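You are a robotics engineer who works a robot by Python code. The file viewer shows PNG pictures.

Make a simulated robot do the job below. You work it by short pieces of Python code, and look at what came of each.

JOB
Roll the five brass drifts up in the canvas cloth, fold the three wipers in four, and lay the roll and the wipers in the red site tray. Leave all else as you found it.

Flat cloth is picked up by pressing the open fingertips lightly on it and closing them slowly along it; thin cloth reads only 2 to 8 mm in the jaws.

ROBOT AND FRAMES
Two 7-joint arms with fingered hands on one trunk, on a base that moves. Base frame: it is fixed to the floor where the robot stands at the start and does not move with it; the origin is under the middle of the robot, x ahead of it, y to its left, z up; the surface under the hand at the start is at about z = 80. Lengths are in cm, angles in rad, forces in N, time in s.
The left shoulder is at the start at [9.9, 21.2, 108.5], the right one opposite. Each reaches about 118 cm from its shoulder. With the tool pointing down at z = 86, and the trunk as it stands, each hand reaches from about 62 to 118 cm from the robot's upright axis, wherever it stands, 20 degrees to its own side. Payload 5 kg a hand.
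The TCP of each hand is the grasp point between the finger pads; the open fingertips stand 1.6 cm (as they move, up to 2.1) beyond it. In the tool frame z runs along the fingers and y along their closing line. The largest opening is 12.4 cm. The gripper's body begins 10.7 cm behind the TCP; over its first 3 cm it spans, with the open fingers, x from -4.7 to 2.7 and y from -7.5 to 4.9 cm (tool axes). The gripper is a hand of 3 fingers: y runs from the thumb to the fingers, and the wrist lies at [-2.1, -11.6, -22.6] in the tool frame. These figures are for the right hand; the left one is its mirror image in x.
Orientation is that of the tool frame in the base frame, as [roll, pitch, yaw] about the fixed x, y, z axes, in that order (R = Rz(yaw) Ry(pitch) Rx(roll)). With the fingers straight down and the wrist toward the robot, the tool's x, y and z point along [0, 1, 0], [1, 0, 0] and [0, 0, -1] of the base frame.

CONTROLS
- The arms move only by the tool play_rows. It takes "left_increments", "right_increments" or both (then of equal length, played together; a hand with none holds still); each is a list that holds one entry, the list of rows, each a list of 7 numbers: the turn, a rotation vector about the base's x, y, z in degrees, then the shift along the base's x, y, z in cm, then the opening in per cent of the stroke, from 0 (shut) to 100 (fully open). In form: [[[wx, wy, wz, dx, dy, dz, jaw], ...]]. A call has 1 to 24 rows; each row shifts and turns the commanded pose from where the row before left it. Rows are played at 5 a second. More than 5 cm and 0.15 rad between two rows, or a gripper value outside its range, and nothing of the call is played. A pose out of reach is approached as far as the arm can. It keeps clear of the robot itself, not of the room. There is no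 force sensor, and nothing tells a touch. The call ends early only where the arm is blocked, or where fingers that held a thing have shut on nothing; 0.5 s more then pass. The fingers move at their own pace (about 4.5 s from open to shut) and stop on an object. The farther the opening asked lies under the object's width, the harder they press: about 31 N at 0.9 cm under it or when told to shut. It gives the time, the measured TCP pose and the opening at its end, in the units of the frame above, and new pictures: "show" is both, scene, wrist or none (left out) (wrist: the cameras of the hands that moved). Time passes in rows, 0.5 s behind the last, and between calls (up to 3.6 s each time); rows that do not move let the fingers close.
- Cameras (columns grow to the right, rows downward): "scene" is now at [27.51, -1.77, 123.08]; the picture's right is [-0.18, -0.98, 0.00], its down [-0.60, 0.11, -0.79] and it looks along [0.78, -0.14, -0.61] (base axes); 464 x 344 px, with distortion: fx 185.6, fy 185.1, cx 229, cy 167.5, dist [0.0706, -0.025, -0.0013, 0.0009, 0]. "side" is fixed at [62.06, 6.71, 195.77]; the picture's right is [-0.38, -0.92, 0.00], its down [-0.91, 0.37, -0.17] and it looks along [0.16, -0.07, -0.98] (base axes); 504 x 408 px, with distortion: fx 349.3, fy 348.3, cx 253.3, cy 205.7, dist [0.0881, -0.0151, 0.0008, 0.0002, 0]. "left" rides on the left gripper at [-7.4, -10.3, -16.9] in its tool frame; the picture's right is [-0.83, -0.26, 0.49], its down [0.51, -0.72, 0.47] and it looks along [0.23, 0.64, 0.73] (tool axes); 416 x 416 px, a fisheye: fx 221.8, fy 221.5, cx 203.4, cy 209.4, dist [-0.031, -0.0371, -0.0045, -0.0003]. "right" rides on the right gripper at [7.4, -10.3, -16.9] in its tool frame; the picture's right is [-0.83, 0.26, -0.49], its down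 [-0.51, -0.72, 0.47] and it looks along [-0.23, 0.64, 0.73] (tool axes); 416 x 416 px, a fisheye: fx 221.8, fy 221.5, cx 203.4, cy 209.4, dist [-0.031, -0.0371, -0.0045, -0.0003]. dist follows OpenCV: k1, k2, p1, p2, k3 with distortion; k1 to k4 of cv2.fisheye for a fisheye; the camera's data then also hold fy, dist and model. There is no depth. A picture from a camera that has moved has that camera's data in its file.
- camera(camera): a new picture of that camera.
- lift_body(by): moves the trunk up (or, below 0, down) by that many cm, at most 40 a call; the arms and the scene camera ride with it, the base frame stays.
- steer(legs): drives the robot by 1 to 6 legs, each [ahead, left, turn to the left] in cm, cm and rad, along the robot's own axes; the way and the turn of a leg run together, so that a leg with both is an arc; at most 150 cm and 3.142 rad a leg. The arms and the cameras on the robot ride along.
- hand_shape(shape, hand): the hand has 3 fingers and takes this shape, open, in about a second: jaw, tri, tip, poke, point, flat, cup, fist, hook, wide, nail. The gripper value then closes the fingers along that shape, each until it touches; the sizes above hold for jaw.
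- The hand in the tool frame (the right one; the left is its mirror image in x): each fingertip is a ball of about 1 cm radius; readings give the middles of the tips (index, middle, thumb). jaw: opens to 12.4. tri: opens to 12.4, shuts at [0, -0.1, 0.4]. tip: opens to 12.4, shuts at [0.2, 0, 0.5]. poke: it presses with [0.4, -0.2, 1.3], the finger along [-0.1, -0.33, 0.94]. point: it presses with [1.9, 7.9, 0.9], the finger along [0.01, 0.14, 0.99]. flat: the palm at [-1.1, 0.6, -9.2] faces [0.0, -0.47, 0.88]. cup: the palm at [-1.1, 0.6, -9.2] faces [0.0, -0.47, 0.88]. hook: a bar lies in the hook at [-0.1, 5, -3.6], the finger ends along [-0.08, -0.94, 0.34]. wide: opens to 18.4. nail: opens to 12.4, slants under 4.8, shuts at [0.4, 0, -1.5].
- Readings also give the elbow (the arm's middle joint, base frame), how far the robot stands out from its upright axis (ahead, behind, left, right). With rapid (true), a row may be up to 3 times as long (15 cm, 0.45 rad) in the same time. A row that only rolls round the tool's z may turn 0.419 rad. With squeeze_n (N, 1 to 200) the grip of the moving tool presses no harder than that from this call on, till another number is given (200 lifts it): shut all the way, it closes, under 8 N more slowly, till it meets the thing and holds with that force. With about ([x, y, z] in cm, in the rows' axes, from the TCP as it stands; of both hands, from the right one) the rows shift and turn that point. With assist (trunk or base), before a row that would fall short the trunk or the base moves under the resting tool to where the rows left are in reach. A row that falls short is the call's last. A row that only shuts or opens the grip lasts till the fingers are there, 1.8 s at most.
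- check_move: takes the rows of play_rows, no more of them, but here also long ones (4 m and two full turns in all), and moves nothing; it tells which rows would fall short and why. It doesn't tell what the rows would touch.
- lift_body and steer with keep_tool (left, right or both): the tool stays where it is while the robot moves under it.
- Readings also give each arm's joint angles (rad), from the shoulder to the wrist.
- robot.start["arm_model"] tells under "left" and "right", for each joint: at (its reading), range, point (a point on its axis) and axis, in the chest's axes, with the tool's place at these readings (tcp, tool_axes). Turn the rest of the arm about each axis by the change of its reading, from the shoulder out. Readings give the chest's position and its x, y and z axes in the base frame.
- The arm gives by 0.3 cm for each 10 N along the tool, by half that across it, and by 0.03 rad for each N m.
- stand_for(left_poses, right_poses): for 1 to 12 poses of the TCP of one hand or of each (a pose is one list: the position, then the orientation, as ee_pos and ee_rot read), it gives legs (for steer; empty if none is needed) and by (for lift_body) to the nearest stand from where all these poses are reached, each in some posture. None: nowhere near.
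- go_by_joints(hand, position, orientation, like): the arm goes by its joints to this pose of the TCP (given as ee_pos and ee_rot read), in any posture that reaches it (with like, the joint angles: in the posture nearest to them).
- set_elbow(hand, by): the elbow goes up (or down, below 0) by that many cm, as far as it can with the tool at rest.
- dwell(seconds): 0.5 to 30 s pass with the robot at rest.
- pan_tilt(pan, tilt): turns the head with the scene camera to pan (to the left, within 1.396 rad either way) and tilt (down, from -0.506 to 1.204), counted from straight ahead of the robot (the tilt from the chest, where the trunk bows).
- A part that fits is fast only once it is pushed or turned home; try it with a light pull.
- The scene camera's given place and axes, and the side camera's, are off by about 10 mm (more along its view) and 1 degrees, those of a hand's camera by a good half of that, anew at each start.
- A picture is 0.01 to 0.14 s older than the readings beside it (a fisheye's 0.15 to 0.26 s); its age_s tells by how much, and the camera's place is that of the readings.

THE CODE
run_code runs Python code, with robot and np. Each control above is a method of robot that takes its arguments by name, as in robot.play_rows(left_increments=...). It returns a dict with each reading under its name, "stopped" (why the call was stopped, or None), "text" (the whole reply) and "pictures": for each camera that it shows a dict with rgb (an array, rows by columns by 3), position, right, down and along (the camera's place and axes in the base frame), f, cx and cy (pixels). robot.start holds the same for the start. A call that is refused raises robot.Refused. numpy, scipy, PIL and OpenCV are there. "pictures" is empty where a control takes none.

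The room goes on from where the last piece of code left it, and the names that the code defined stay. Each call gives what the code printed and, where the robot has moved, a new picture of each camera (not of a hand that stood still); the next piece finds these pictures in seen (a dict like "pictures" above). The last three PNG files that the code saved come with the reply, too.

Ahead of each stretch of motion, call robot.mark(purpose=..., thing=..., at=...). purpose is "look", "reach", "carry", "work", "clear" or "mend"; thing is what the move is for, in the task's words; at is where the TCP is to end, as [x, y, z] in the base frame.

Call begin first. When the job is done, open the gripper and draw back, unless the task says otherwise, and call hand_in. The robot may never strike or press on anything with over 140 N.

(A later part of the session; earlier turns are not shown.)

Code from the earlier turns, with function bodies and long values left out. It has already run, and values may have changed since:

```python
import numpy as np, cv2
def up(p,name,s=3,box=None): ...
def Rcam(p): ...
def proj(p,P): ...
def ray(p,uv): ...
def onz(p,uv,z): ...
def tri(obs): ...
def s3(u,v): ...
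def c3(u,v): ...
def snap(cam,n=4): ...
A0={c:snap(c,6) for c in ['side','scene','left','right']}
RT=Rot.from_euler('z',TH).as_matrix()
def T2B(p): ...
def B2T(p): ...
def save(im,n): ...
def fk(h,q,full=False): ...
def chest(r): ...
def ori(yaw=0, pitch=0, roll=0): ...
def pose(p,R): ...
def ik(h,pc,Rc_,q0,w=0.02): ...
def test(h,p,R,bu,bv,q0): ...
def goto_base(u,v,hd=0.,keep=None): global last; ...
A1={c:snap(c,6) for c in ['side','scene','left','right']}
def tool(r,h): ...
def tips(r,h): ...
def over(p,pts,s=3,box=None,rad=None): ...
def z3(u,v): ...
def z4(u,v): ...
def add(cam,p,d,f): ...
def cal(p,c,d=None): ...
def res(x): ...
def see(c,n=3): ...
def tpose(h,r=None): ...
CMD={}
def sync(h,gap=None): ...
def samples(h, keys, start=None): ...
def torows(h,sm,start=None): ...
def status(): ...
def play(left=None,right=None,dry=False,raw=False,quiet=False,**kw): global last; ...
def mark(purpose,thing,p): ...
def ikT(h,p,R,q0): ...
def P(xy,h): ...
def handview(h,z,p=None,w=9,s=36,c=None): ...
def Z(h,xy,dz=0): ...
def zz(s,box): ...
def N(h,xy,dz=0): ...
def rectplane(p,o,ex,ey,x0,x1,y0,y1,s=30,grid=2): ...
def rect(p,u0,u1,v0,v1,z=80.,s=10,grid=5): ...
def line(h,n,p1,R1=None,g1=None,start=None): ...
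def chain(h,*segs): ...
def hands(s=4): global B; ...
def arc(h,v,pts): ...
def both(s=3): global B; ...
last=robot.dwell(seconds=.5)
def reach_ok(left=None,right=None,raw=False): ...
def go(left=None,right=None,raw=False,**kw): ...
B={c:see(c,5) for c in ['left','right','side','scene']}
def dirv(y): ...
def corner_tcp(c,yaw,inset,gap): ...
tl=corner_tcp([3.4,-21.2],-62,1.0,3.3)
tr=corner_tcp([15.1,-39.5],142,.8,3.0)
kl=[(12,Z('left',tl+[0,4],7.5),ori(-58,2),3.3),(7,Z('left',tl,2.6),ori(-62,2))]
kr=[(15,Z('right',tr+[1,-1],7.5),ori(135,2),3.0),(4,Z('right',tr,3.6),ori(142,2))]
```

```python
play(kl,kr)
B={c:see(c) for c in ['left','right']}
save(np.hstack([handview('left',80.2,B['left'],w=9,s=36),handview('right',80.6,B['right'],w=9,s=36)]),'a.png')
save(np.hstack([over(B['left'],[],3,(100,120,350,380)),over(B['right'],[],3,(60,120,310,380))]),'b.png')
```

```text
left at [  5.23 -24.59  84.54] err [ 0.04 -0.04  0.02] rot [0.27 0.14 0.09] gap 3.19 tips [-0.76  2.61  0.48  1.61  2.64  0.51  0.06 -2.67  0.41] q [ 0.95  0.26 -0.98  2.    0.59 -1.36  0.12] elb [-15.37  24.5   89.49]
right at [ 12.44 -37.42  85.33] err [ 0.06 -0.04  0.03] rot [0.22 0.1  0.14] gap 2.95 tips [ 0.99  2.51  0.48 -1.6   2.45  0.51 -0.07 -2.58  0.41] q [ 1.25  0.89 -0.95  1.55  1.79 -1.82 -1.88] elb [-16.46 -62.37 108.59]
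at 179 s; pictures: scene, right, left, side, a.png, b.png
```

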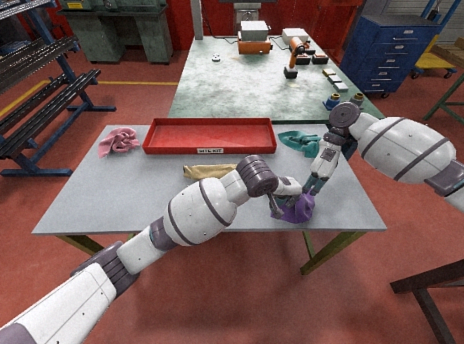

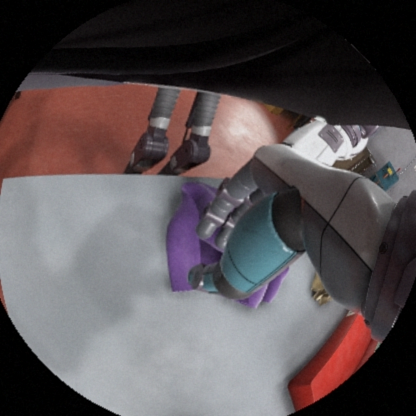

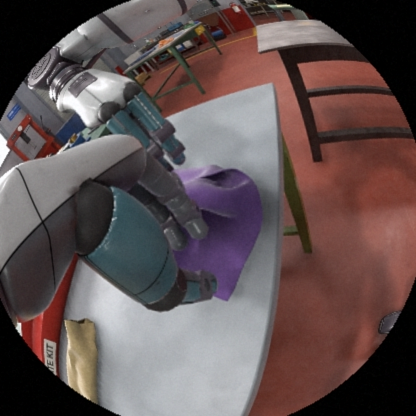

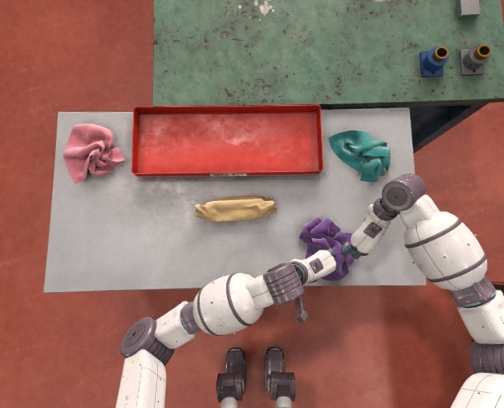

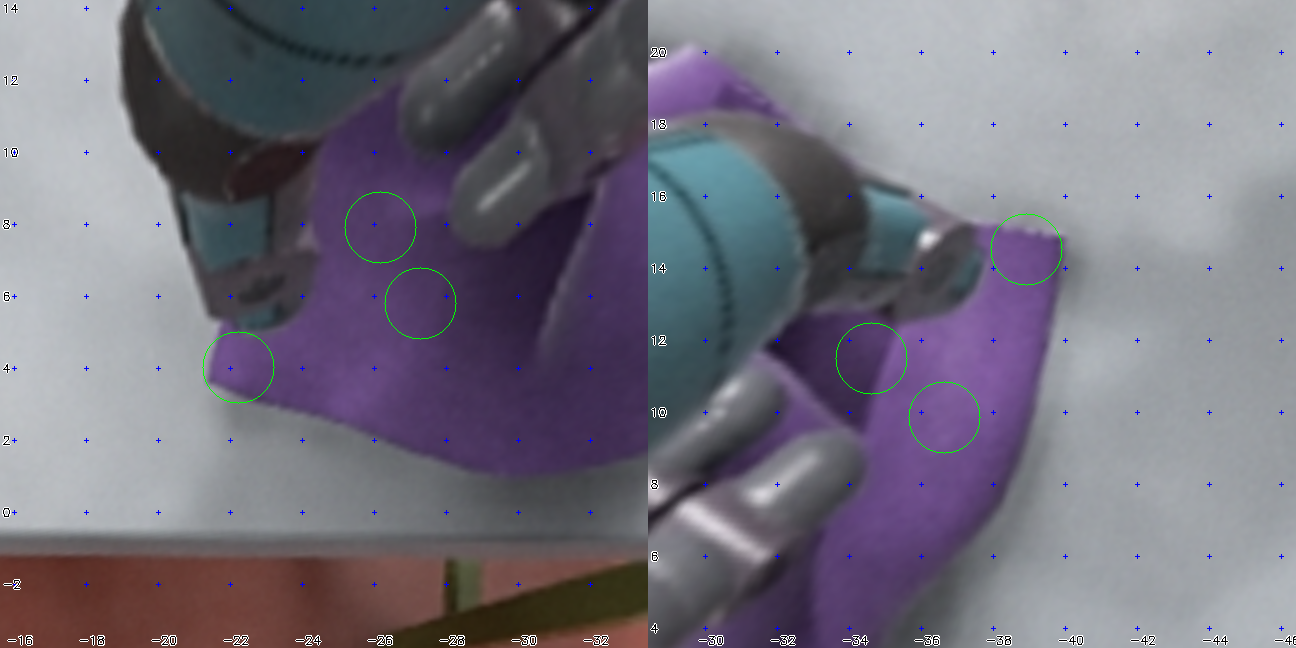

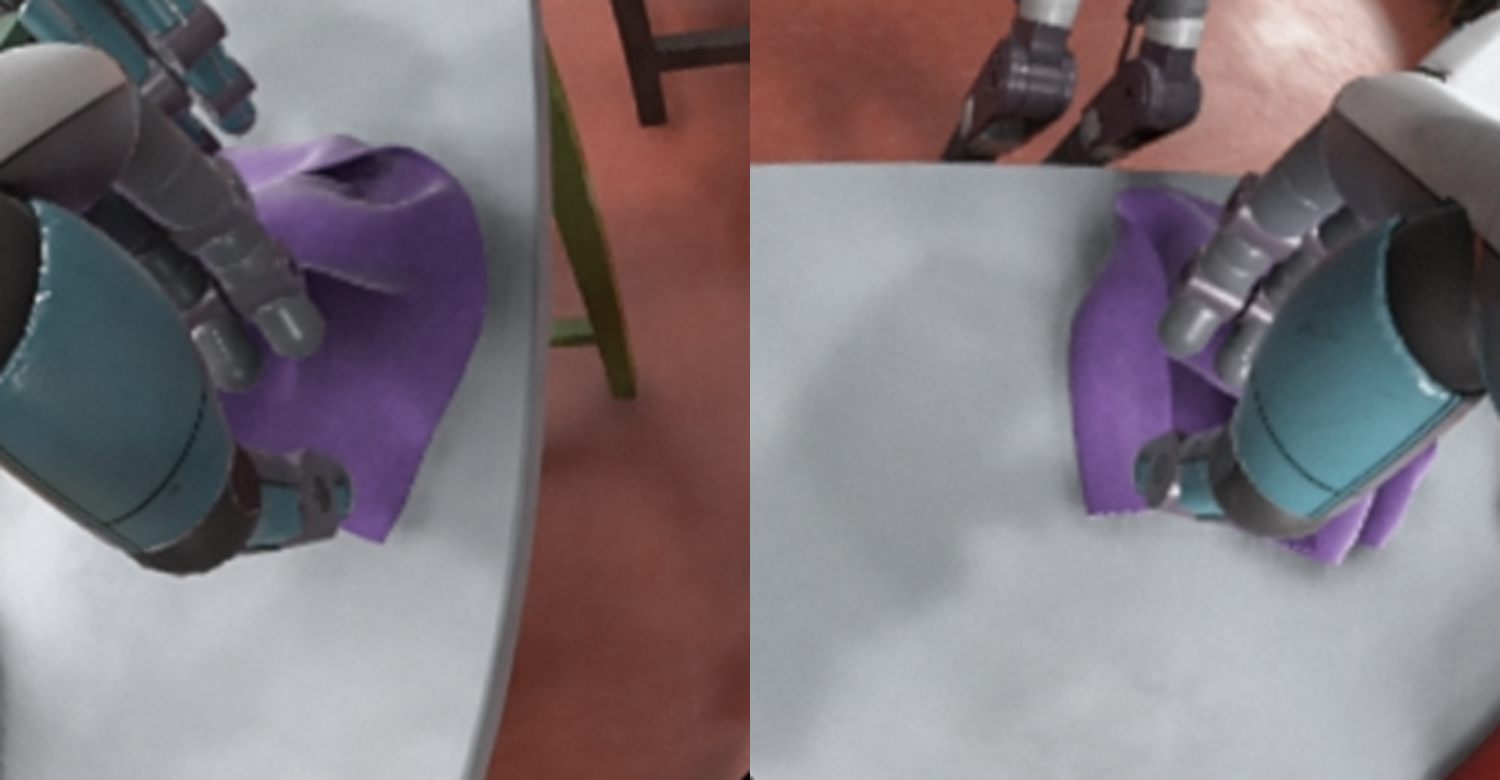

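```python
tl=tl+[.15,-.1];tr=tr+[-.1,-.35]
play([(6,Z('left',tl,-.1))],[(6,Z('right',tr,-.35),ori(145,2))])
```

```text
left at [  5.32 -24.69  82.02] err [-0.02 -0.03  0.2 ] rot [0.27 0.14 0.09] gap 3.23 tips [-0.76  2.61  0.48  1.61  2.64  0.51  0.06 -2.67  0.41] q [ 0.93  0.26 -0.99  1.96  0.57 -1.32  0.09] elb [-16.29  24.67  88.9 ]
right at [ 12.34 -37.63  81.63] err [0.05 0.09 0.28] rot [0.26 0.07 0.06] gap 2.97 tips [ 0.99  2.51  0.48 -1.6   2.45  0.51 -0.07 -2.58  0.41] q [ 1.22  0.86 -0.97  1.5   1.74 -1.81 -1.97] elb [-16.45 -61.5  107.22]
at 181 s; pictures: scene, right, left, side
```

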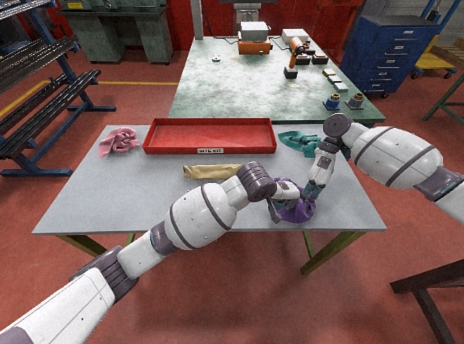

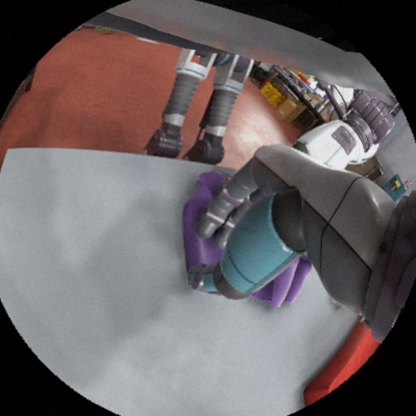

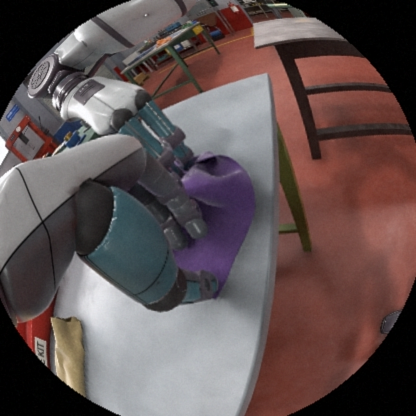

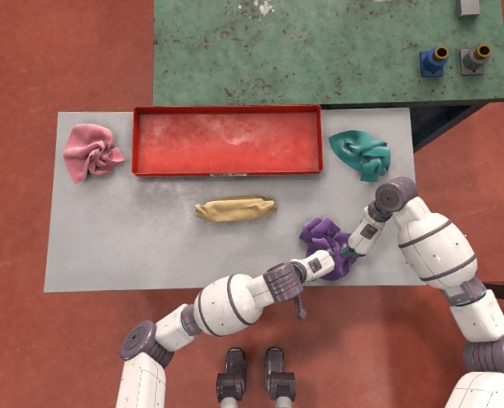

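```python
mark('work','purple wiper: pinch its corners',Z('right',tr,5))
play(chain('left',(9,None,None,0),(4,None)),chain('right',(9,None,None,0),(4,None)),raw=True,squeeze_n=12)
go([(7,Z('left',tl+[0,2],7))],[(7,Z('right',tr+[-1,0],7),ori(130,2))])
def look(c=None,w=22,s=16,z=80.3):
    global B
    B={k:see(k) for k in ['left','right','side','scene']}
    save(np.hstack([over(B['left'],[],2.2,(60,60,416,416)),over(B['right'],[],2.2,(0,60,356,416))]),'a.png')
    c=(CMD['left'][0]+CMD['right'][0])/2 if c is None else np.array(c,float)
    q=proj(B['scene'],T2B([c[0],c[1],(c[2]+80)/2 if len(c)>2 else 80]))[0].round().astype(int);x=int(np.clip(q[0]-64,0,464-128));y=int(np.clip(q[1]-64,0,344-128))
    a=rect(B['side'],c[0]-w,c[0]+w,c[1]-w,c[1]+w,z=z,s=s,grid=2 if s>=14 else 5)
    b=over(B['scene'],[],a.shape[0]/128,(x,y,x+128,y+128))
    save(np.hstack([a,b[:a.shape[0]]]),'b.png')
look()
```

```text
left at [  5.31 -24.66  81.83] err [-0.02 -0.    0.01] rot [0.11 0.19 0.09] gap 0.62 tips [-0.75  0.98  0.42  1.56  1.02  0.22  0.08 -0.71  0.14] q [ 0.93  0.26 -0.99  1.96  0.57 -1.31  0.09] elb [-16.47  24.82  88.9 ]
right at [ 12.35 -37.72  81.42] err [0.07 0.   0.07] rot [0.26 0.07 0.06] gap 0.92 tips [ 0.82  1.07  0.43 -1.53  1.15  0.37  0.18 -0.85  0.08] q [ 1.22  0.86 -0.97  1.5   1.74 -1.81 -1.97] elb [-16.45 -61.5  107.22]
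STOPPED stopped in row 6 (left hand): the held thing left the tool; the commanded pose is now the measured one
time: 185.7
left_ee_pos: [55.05, -9.22, 87.66]
left_ee_rot: [3.111, 0.002, 0.12]
left_finger_gap: 0.0
left_shape: jaw
left_fingertips: [[-0.9, 0.67, 0.54], [1.53, 0.63, 0.46], [0.05, -0.68, 0.26]]
left_joint angles: [0.986, 0.278, -0.953, 2.047, 0.637, -1.41, 0.134]
left_elbow: [54.61, 43.08, 90.71]
right_ee_pos: [55.51, -25.26, 87.47]
right_ee_rot: [3.105, 0.006, -2.756]
right_finger_gap: 0.92
right_shape: jaw
right_fingertips: [[0.82, 1.07, 0.43], [-1.53, 1.15, 0.37], [0.18, -0.85, 0.08]]
right_joint angles: [1.225, 0.948, -0.911, 1.614, 1.836, -1.744, -1.744]
right_elbow: [17.9, -38.99, 109.59]
left joints allow a turn about the tool's z of: [3.491, -1.92]
right joints allow a turn about the tool's z of: [4.189, -1.571]
trunk travel left (down, up): [-47.5, 8.8]
robot x, y, heading: [11.48, 26.35, -0.38]
stands out: [76.0, 26.0, 40.0, 68.0]
chest position: [15.6, 24.66, 129.27]
chest axes: [[0.8566, -0.3387, -0.3893], [0.3677, 0.9299, 0.0], [0.362, -0.1432, 0.9211]]
head pan, tilt: [0.002, 0.848]
stopped in row 6 (left hand): the held thing left the tool; the commanded pose is now the measured one
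left at [  5.27 -22.98  87.66] err [-0.06 -0.32 -1.26] rot [0.16 0.22 0.21] gap 0.0 tips [-0.9   0.67  0.54  1.53  0.63  0.46  0.05 -0.68  0.26] q [ 0.99  0.28 -0.95  2.05  0.64 -1.41  0.13] elb [-14.17  25.58  90.71]
right at [ 11.53 -37.75  87.47] err [ 0.25 -0.02 -1.23] rot [ 0.3  -0.19  3.43] gap 0.92 tips [ 0.82  1.07  0.43 -1.53  1.15  0.37  0.18 -0.85  0.08] q [ 1.23  0.95 -0.91  1.61  1.84 -1.74 -1.74] elb [-18.5  -64.22 109.59]
Traceback (most recent call last):
  File "code60", line 4, in <module>
    go([(7,Z('left',tl+[0,2],7))],[(7,Z('right',tr+[-1,0],7),ori(130,2))])
    ~~^^^^^^^^^^^^^^^^^^^^^^^^^^^^^^^^^^^^^^^^^^^^^^^^^^^^^^^^^^^^^^^^^^^^
  File "code55", line 14, in go
    return play(left=left,right=right,raw=raw,**kw)
  File "code10", line 57, in play
    raise RuntimeError('stopped')
RuntimeError: stopped
at 186 s; pictures: scene, right, left, side
```

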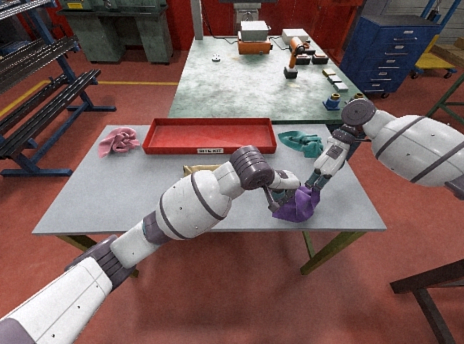

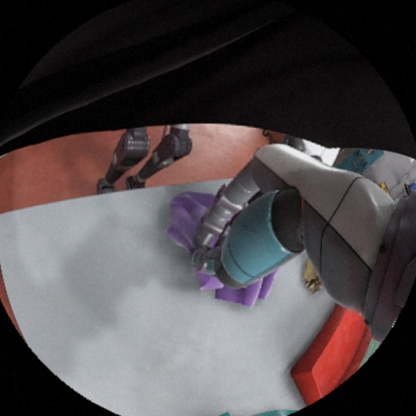

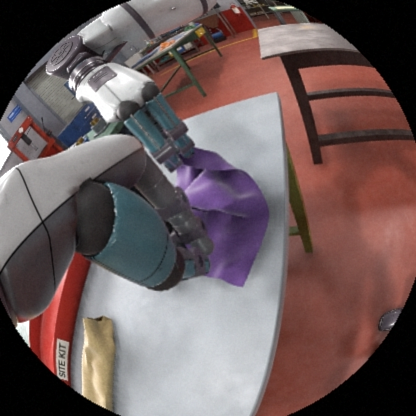

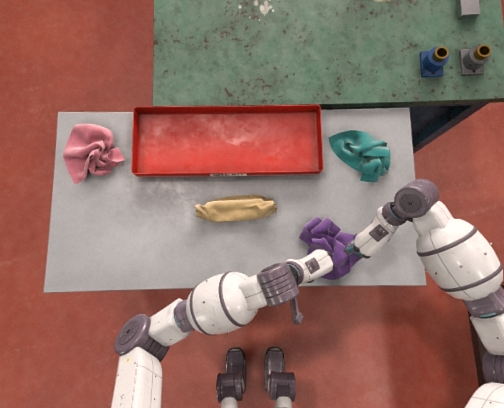

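```python
def look(c=None,w=22,s=16,z=80.3):
    global B
    B={k:see(k) for k in ['left','right','side','scene']}
    save(np.hstack([over(B['left'],[],2.2,(60,60,416,416)),over(B['right'],[],2.2,(0,60,356,416))]),'a.png')
    c=(CMD['left'][0]+CMD['right'][0])/2 if c is None else np.array(c,float)
    q=proj(B['scene'],T2B([c[0],c[1],(c[2]+80)/2 if len(c)>2 else 80]))[0].round().astype(int);x=int(np.clip(q[0]-64,0,464-128));y=int(np.clip(q[1]-64,0,344-128))
    a=rect(B['side'],c[0]-w,c[0]+w,c[1]-w,c[1]+w,z=z,s=s,grid=2 if s>=14 else 5)
    b=cv2.resize(B['scene']['rgb'][y:y+128,x:x+128],(a.shape[0],a.shape[0]),interpolation=cv2.INTER_CUBIC)
    save(np.hstack([a,b]),'b.png')
look()
save(handview('left',80.2,B['left'],w=9,s=40),'c.png')
```

```text
at 186 s; pictures: a.png, b.png, c.png
```

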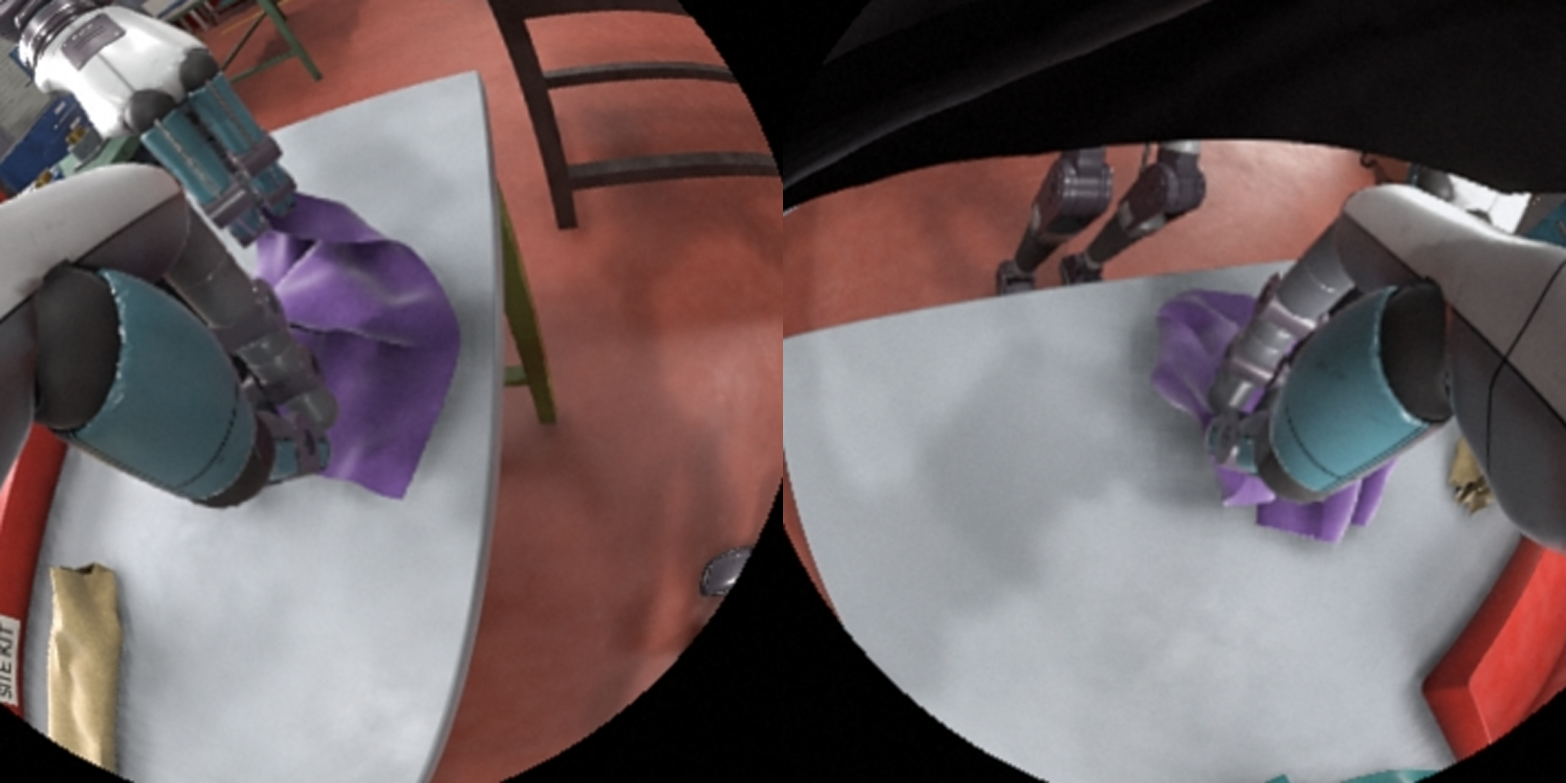

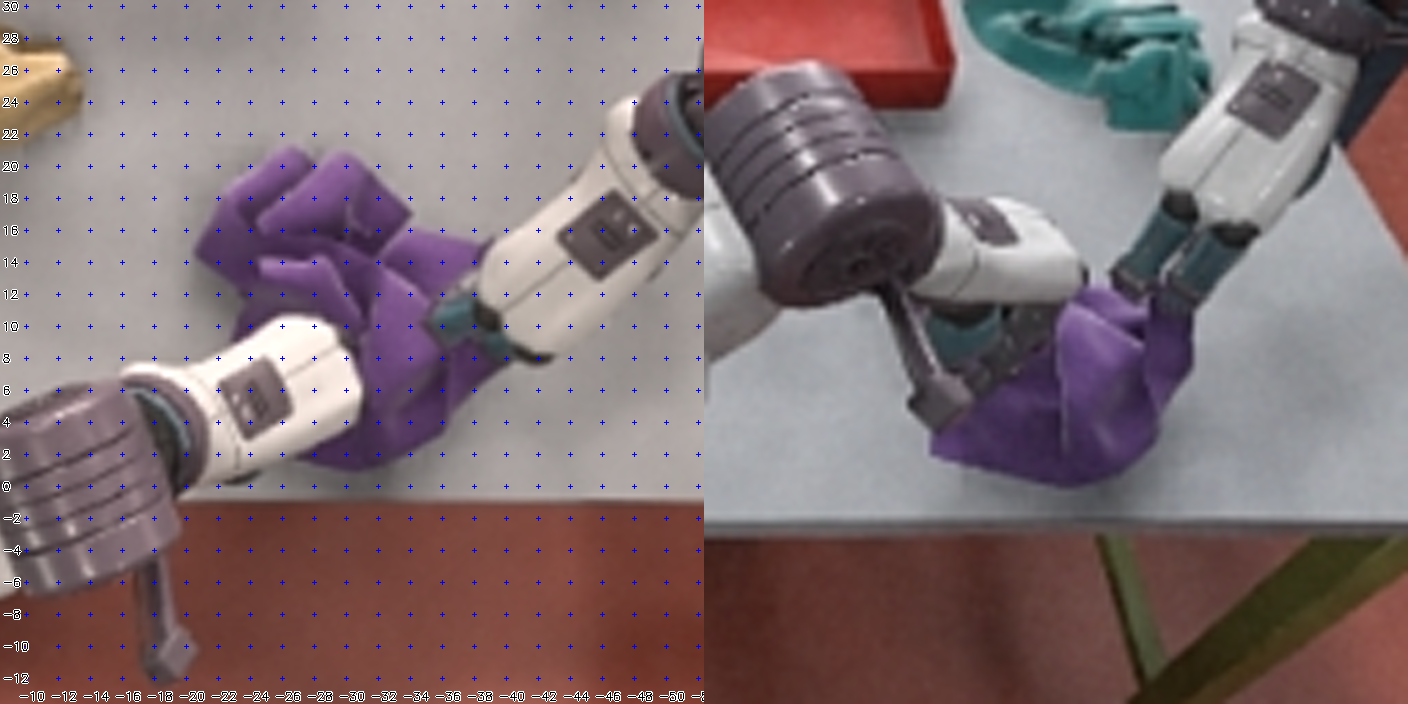

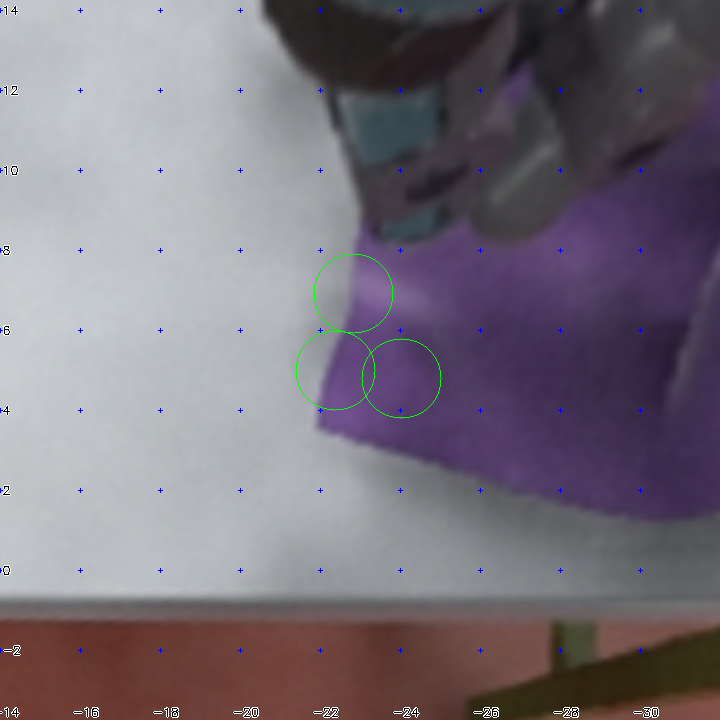

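```python
CMD['right'][2]=0
tl=corner_tcp([3.55,-21.9],-62,1.2,4.2)
mark('mend','purple wiper, near left corner',Z('left',tl,0))
play([(8,Z('left',tl,1.5),ori(-62,2),4.2),(3,Z('left',tl,-.2))])
play(chain('left',(12,Z('left',tl,-.45),None,0),(4,None)),raw=True,squeeze_n=18)
hands()
```

```text
left at [  5.58 -25.87  81.97] err [-0.05 -0.04  0.25] rot [0.37 0.2  0.15] gap 4.18 tips [-0.9   2.96  0.5   1.62  3.1   0.51 -0.12 -3.18  0.33] q [ 0.95  0.24 -1.    1.94  0.57 -1.31  0.11] elb [-15.71  23.71  89.2 ]
right at [ 11.5  -37.73  87.48] err [-0.03  0.02  0.01] rot [ 0.04 -0.04 -0.06] gap 0.92 tips [ 0.82  1.07  0.43 -1.53  1.15  0.37  0.18 -0.85  0.08] q [ 1.22  0.95 -0.91  1.61  1.84 -1.74 -1.75] elb [-18.5  -64.22 109.59]
left at [  5.55 -25.95  81.79] err [-0.09 -0.12  0.32] rot [-0.09  0.08  0.15] gap 0.33 tips [-0.85  0.88  0.42  1.53  0.65  0.3  -0.05 -0.67  0.04] q [ 0.94  0.24 -1.    1.94  0.57 -1.3   0.1 ] elb [-15.87  23.85  89.09]
right at [ 11.5  -37.73  87.48] err [-0.03  0.02  0.01] rot [ 0.04 -0.04 -0.06] gap 0.92 tips [ 0.82  1.07  0.43 -1.53  1.15  0.37  0.18 -0.85  0.08] q [ 1.22  0.95 -0.91  1.61  1.84 -1.74 -1.75] elb [-18.5  -64.22 109.59]
at 192 s; pictures: scene, left, side, a.png
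```

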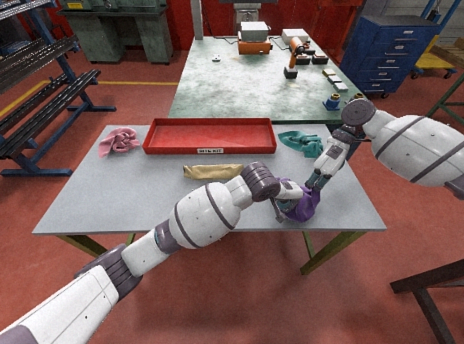

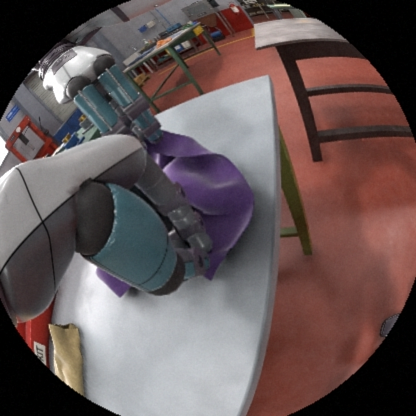

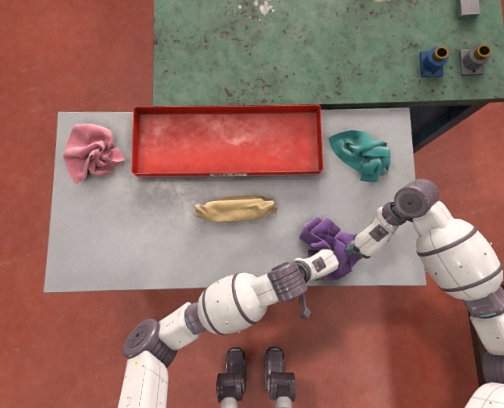

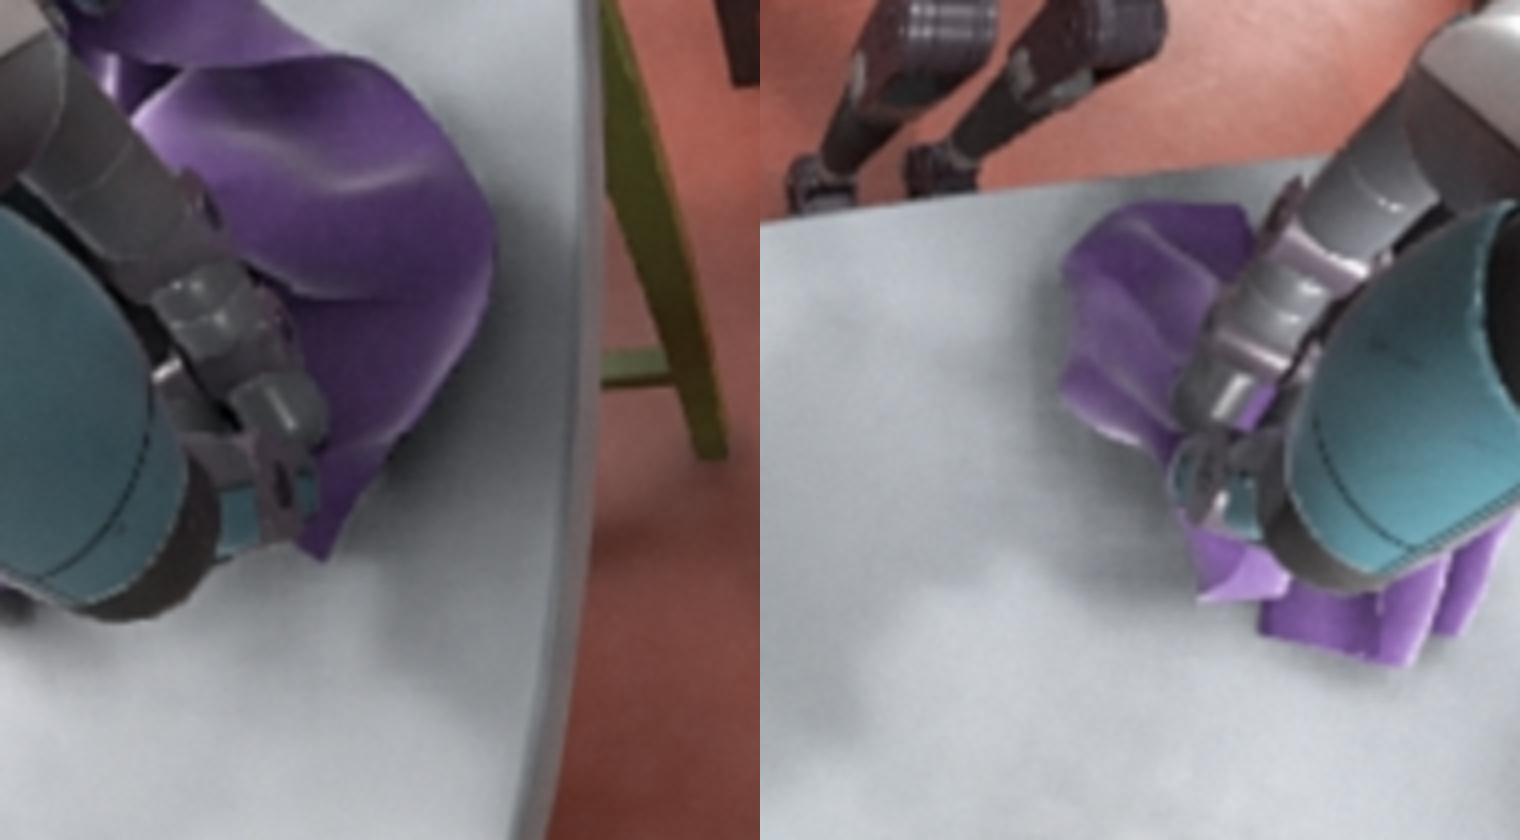

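```python
mark('work','purple wiper: lift it open',Z('right',[10,-24],26))
go([(6,Z('left',[6,-24],5)),(8,Z('left',[8.5,-15],17),ori(-57,2)),(8,Z('left',[10,-7],27),ori(-50,2))],
   [(6,Z('right',[11,-38],8),ori(122,2)),(8,Z('right',[10.5,-31.5],18),ori(85,2)),(8,Z('right',[10,-24],27),ori(50,2))])
look()
```

```text
left at [ 10.02  -7.05 108.94] err [ 0.02 -0.05  0.02] rot [-0.09 -0.22 -0.05] gap 0.22 tips [-0.91  0.85  0.49  1.55  0.68  0.41  0.15 -0.76  0.23] q [ 1.21  0.43 -0.61  2.23  0.95 -1.74  0.3 ] elb [ -7.68  33.4  100.01]
right at [ 10.09 -24.   108.72] err [ 0.09 -0.    0.02] rot [ 0.07 -0.06  0.22] gap 0.92 tips [ 0.82  1.07  0.43 -1.53  1.15  0.37  0.18 -0.85  0.08] q [ 1.34  1.1  -0.78  2.24  1.4  -1.23  0.14] elb [-21.26 -68.44 116.4 ]
at 199 s; pictures: scene, right, left, side, a.png, b.png
```

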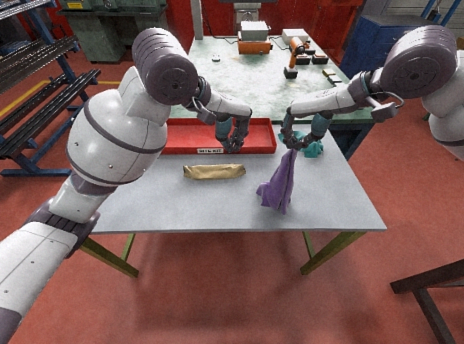

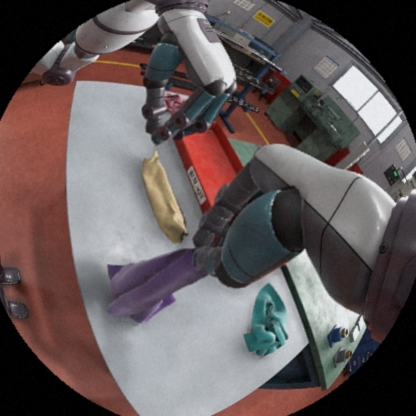

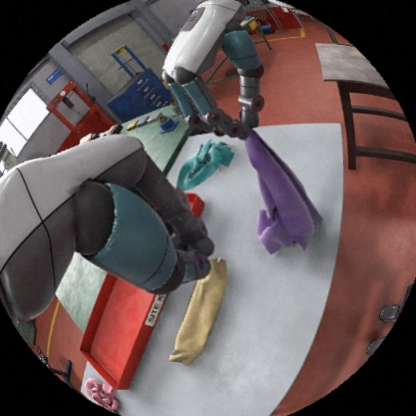

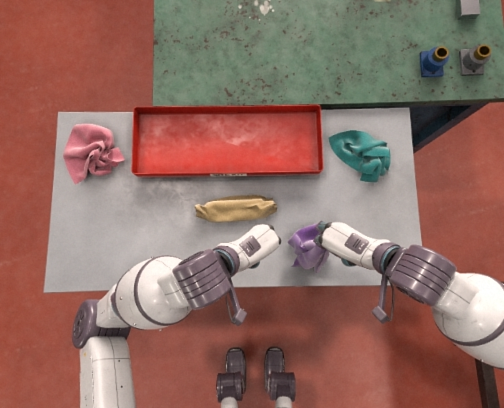

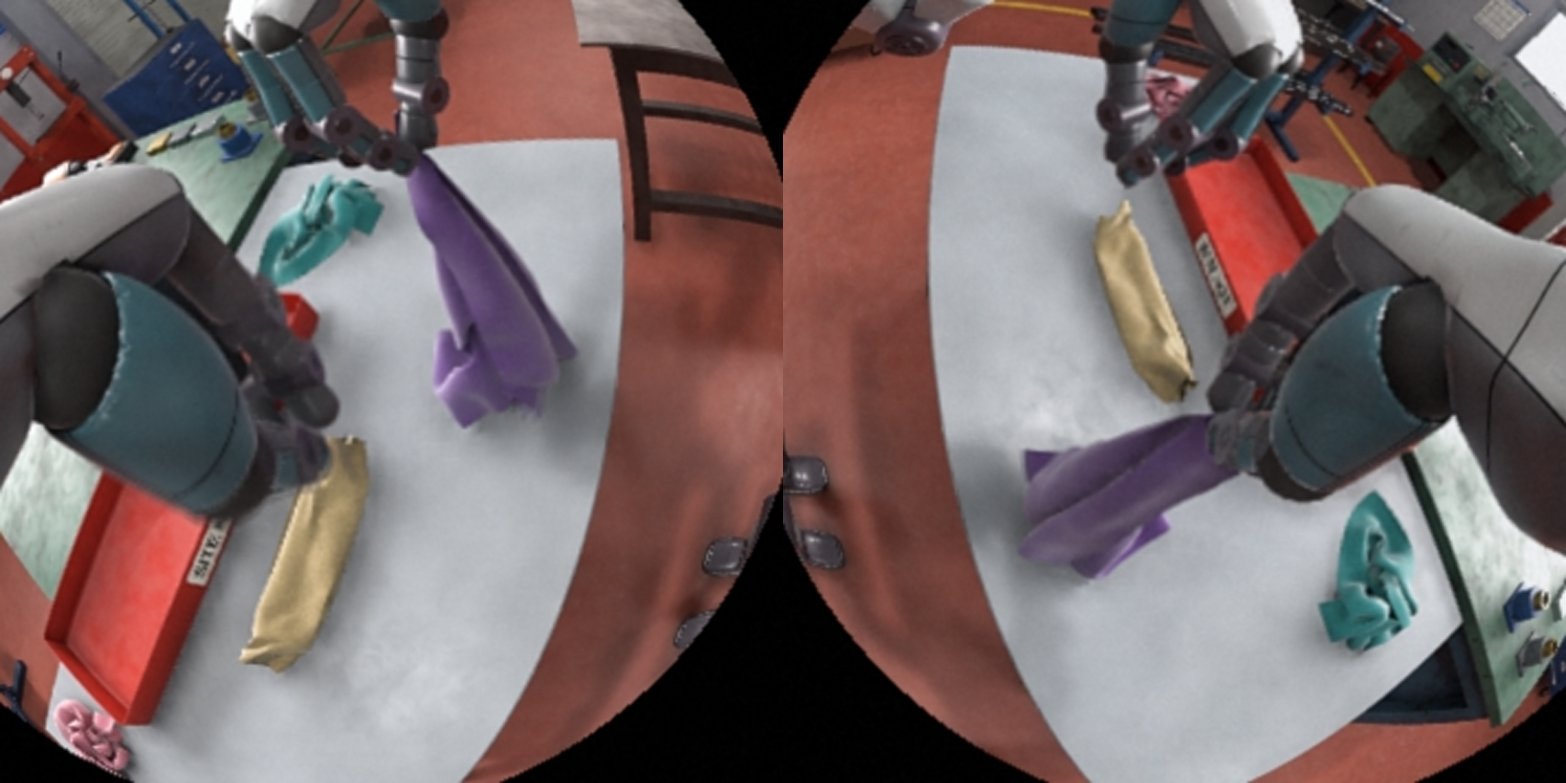

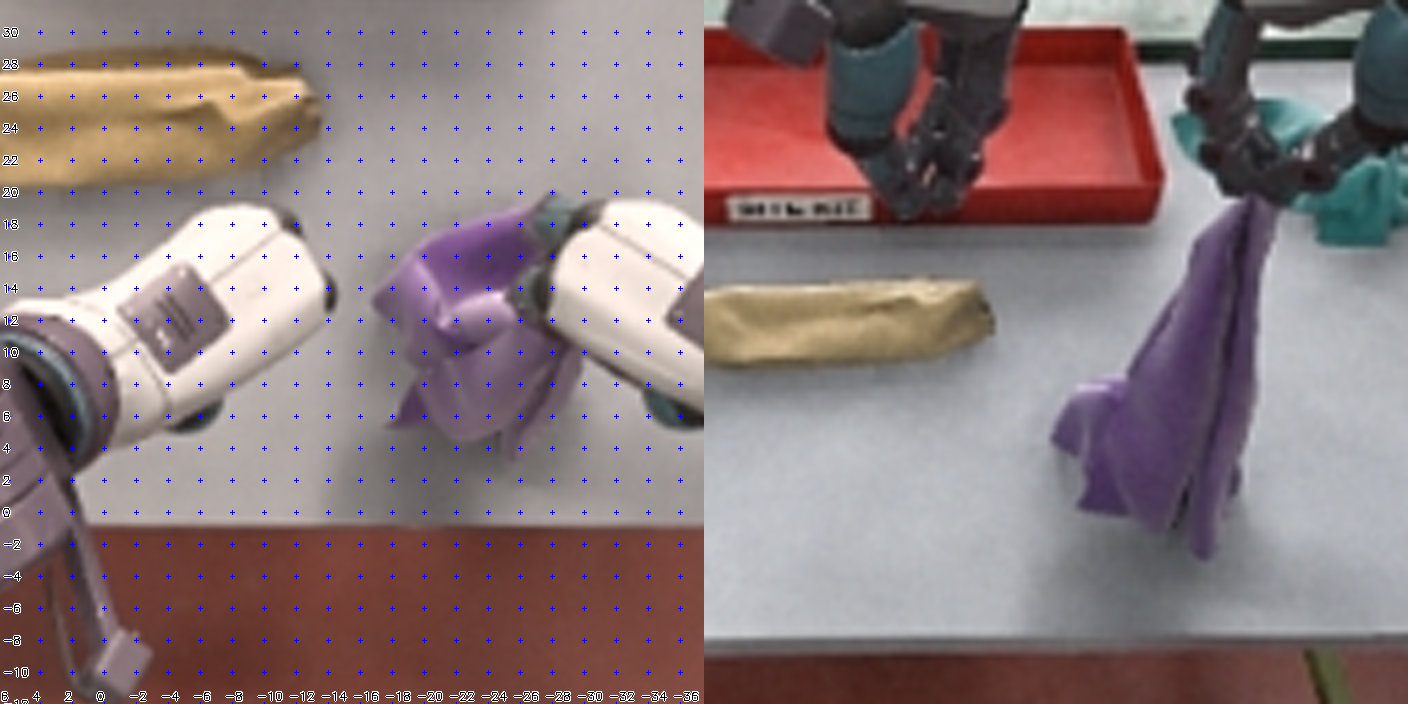

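```python
B={k:see(k,6) for k in ['left','right','side','scene']}
save(np.hstack([over(B['left'],[],6,(230,115,345,270)),over(B['right'],[],6,(90,205,215,360))]),'a.png')
save(np.hstack([over(B['scene'],[],11,(245,140,310,222)),over(B['side'],[],11,(275,205,345,287))]),'b.png')
```

```text
at 199 s; pictures: a.png, b.png
```

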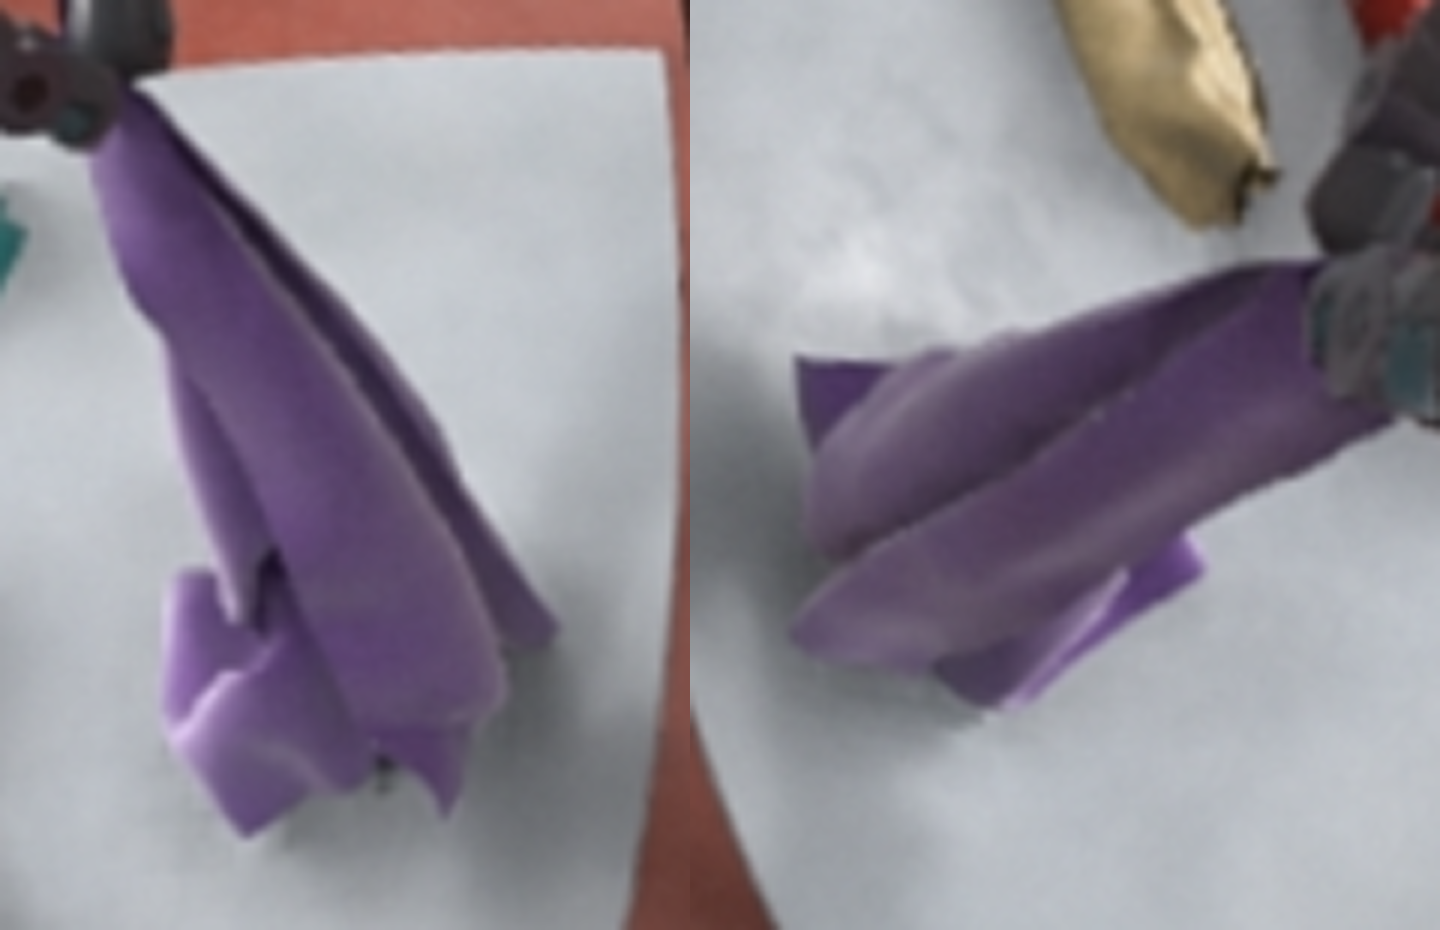

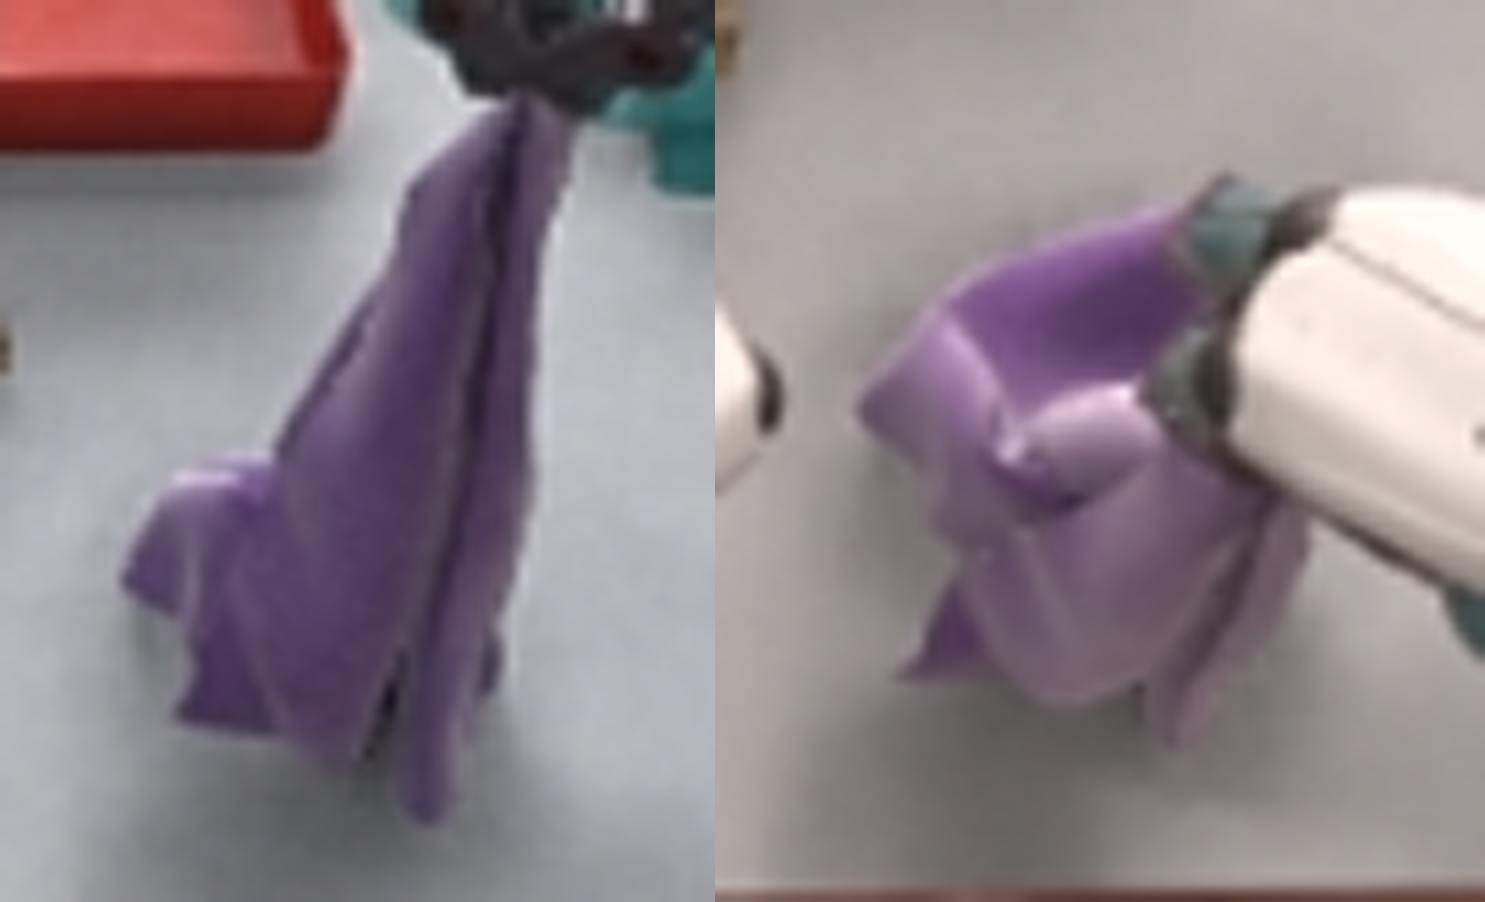

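```python
fl=zz(6,(230,115));fr=zz(6,(90,205));fs=zz(11,(245,140));fd=zz(11,(275,205))
pp=tpose('right')[0]-[0,0,.3]
for n,o in dict(a=[('left',fl(447,818)),('right',fr(106,355)),('scene',fs(178,716)),('side',fd(180,678))],b=[('left',fl(556,630)),('right',fr(100,637)),('scene',fs(428,825)),('side',fd(455,748))],c=[('left',fl(247,837)),('scene',fs(122,578)),('side',fd(140,405))],d=[('right',fr(300,710)),('scene',fs(490,695))],e=[('left',fl(490,705)),('right',fr(140,560)),('scene',fs(345,768)),('side',fd(350,708))]).items():
    X,e=tri([(B[k],uv) for k,uv in o]);print(n,B2T(X),e,np.linalg.norm(B2T(X)-pp))
```

```text
a [  5.27 -17.06  85.12] [0.22 0.2  0.25 0.05] 24.78706139936792
b [  3.14 -25.34  81.72] [0.31 0.24 0.16 0.1 ] 27.625338475456406
c [ 13.28 -16.75  80.68] [0.08 0.11 0.08] 28.843601602057795
d [  9.18 -29.28  79.38] [0.14 0.14] 29.528138770675433
e [  4.95 -22.71  81.73] [0.57 0.33 0.42 0.72] 27.216055260601344
at 199 s; pictures: none, as the robot has not moved
```

```python
def linedir(obs,ref):
    ns=[]
    for k,a,b in obs:
        n=np.cross(ray(B[k],a)[0],ray(B[k],b)[0]);ns.append(n/np.linalg.norm(n))
    U,s_,Vt=np.linalg.svd(np.array(ns));d=RT.T@Vt[-1]
    return d*np.sign(d@np.array(ref)),s_
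e1,s1=linedir([('side',fd(180,678),fd(275,672)),('scene',fs(178,716),fs(275,735)),('right',fr(106,355),fr(125,450)),('left',fl(447,818),fl(470,730))],[0,-1,0])
e2,s2=linedir([('side',fd(180,678),fd(240,580)),('scene',fs(178,716),fs(195,660)),('right',fr(106,355),fr(200,365)),('left',fl(447,818),fl(425,770))],[1,0,0])
print(e1,s1,e2,s2,np.degrees(np.arccos(e1@e2)));n=np.cross(e1,e2);print(n/np.linalg.norm(n))
```

```text
[ 0.03 -0.91 -0.41] [1.95 0.43 0.02] [ 0.37 -0.27  0.89] [1.91 0.55 0.2 ] 96.31420206758094
[-0.93 -0.18  0.33]
at 199 s; pictures: none, as the robot has not moved
```

```python
Ra=ori(5,-8,-45);tgt=np.array([5.8,-18.65,85.8])+[0,0,.35]
tcpa=tgt-Ra@np.array([-.4,0,.45])
mark('mend','purple wiper, free corner',tcpa)
go([(9,tcpa-Ra[:,2]*11+[0,0,2],ori(-5,-5,-35),3.2),(6,tcpa-Ra[:,2]*3.5,Ra)])
B={k:see(k,4) for k in ['left','right','side','scene']}
tp=np.vstack([tips(last,'left'),T2B([5.27,-17.06,85.12])])
save(np.hstack([over(B['left'],tp,4,(120,150,310,350),rad=1),over(B['right'],tp,5,(70,190,230,350),rad=1)]),'a.png')
save(np.hstack([over(B['scene'],tp,9,(225,140,310,222),rad=1),over(B['side'],tp,9,(255,205,345,287),rad=1)]),'b.png')
```

```text
left at [  6.07 -15.6   88.65] err [-0.01 -0.04  0.02] rot [-0.01 -0.25 -0.2 ] gap 2.99 tips [-0.91  2.52  0.52  1.65  2.5   0.46  0.05 -2.69  0.46] q [ 0.49  0.26 -0.51  2.23  0.43 -1.26  1.  ] elb [-34.43  25.76  82.18]
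right at [ 10.08 -23.97 108.74] err [0.08 0.03 0.04] rot [ 0.   -0.15  0.22] gap 0.92 tips [ 0.82  1.07  0.43 -1.53  1.15  0.37  0.18 -0.85  0.08] q [ 1.34  1.1  -0.78  2.24  1.4  -1.23  0.14] elb [-21.26 -68.44 116.4 ]
at 203 s; pictures: scene, left, side, a.png, b.png
```

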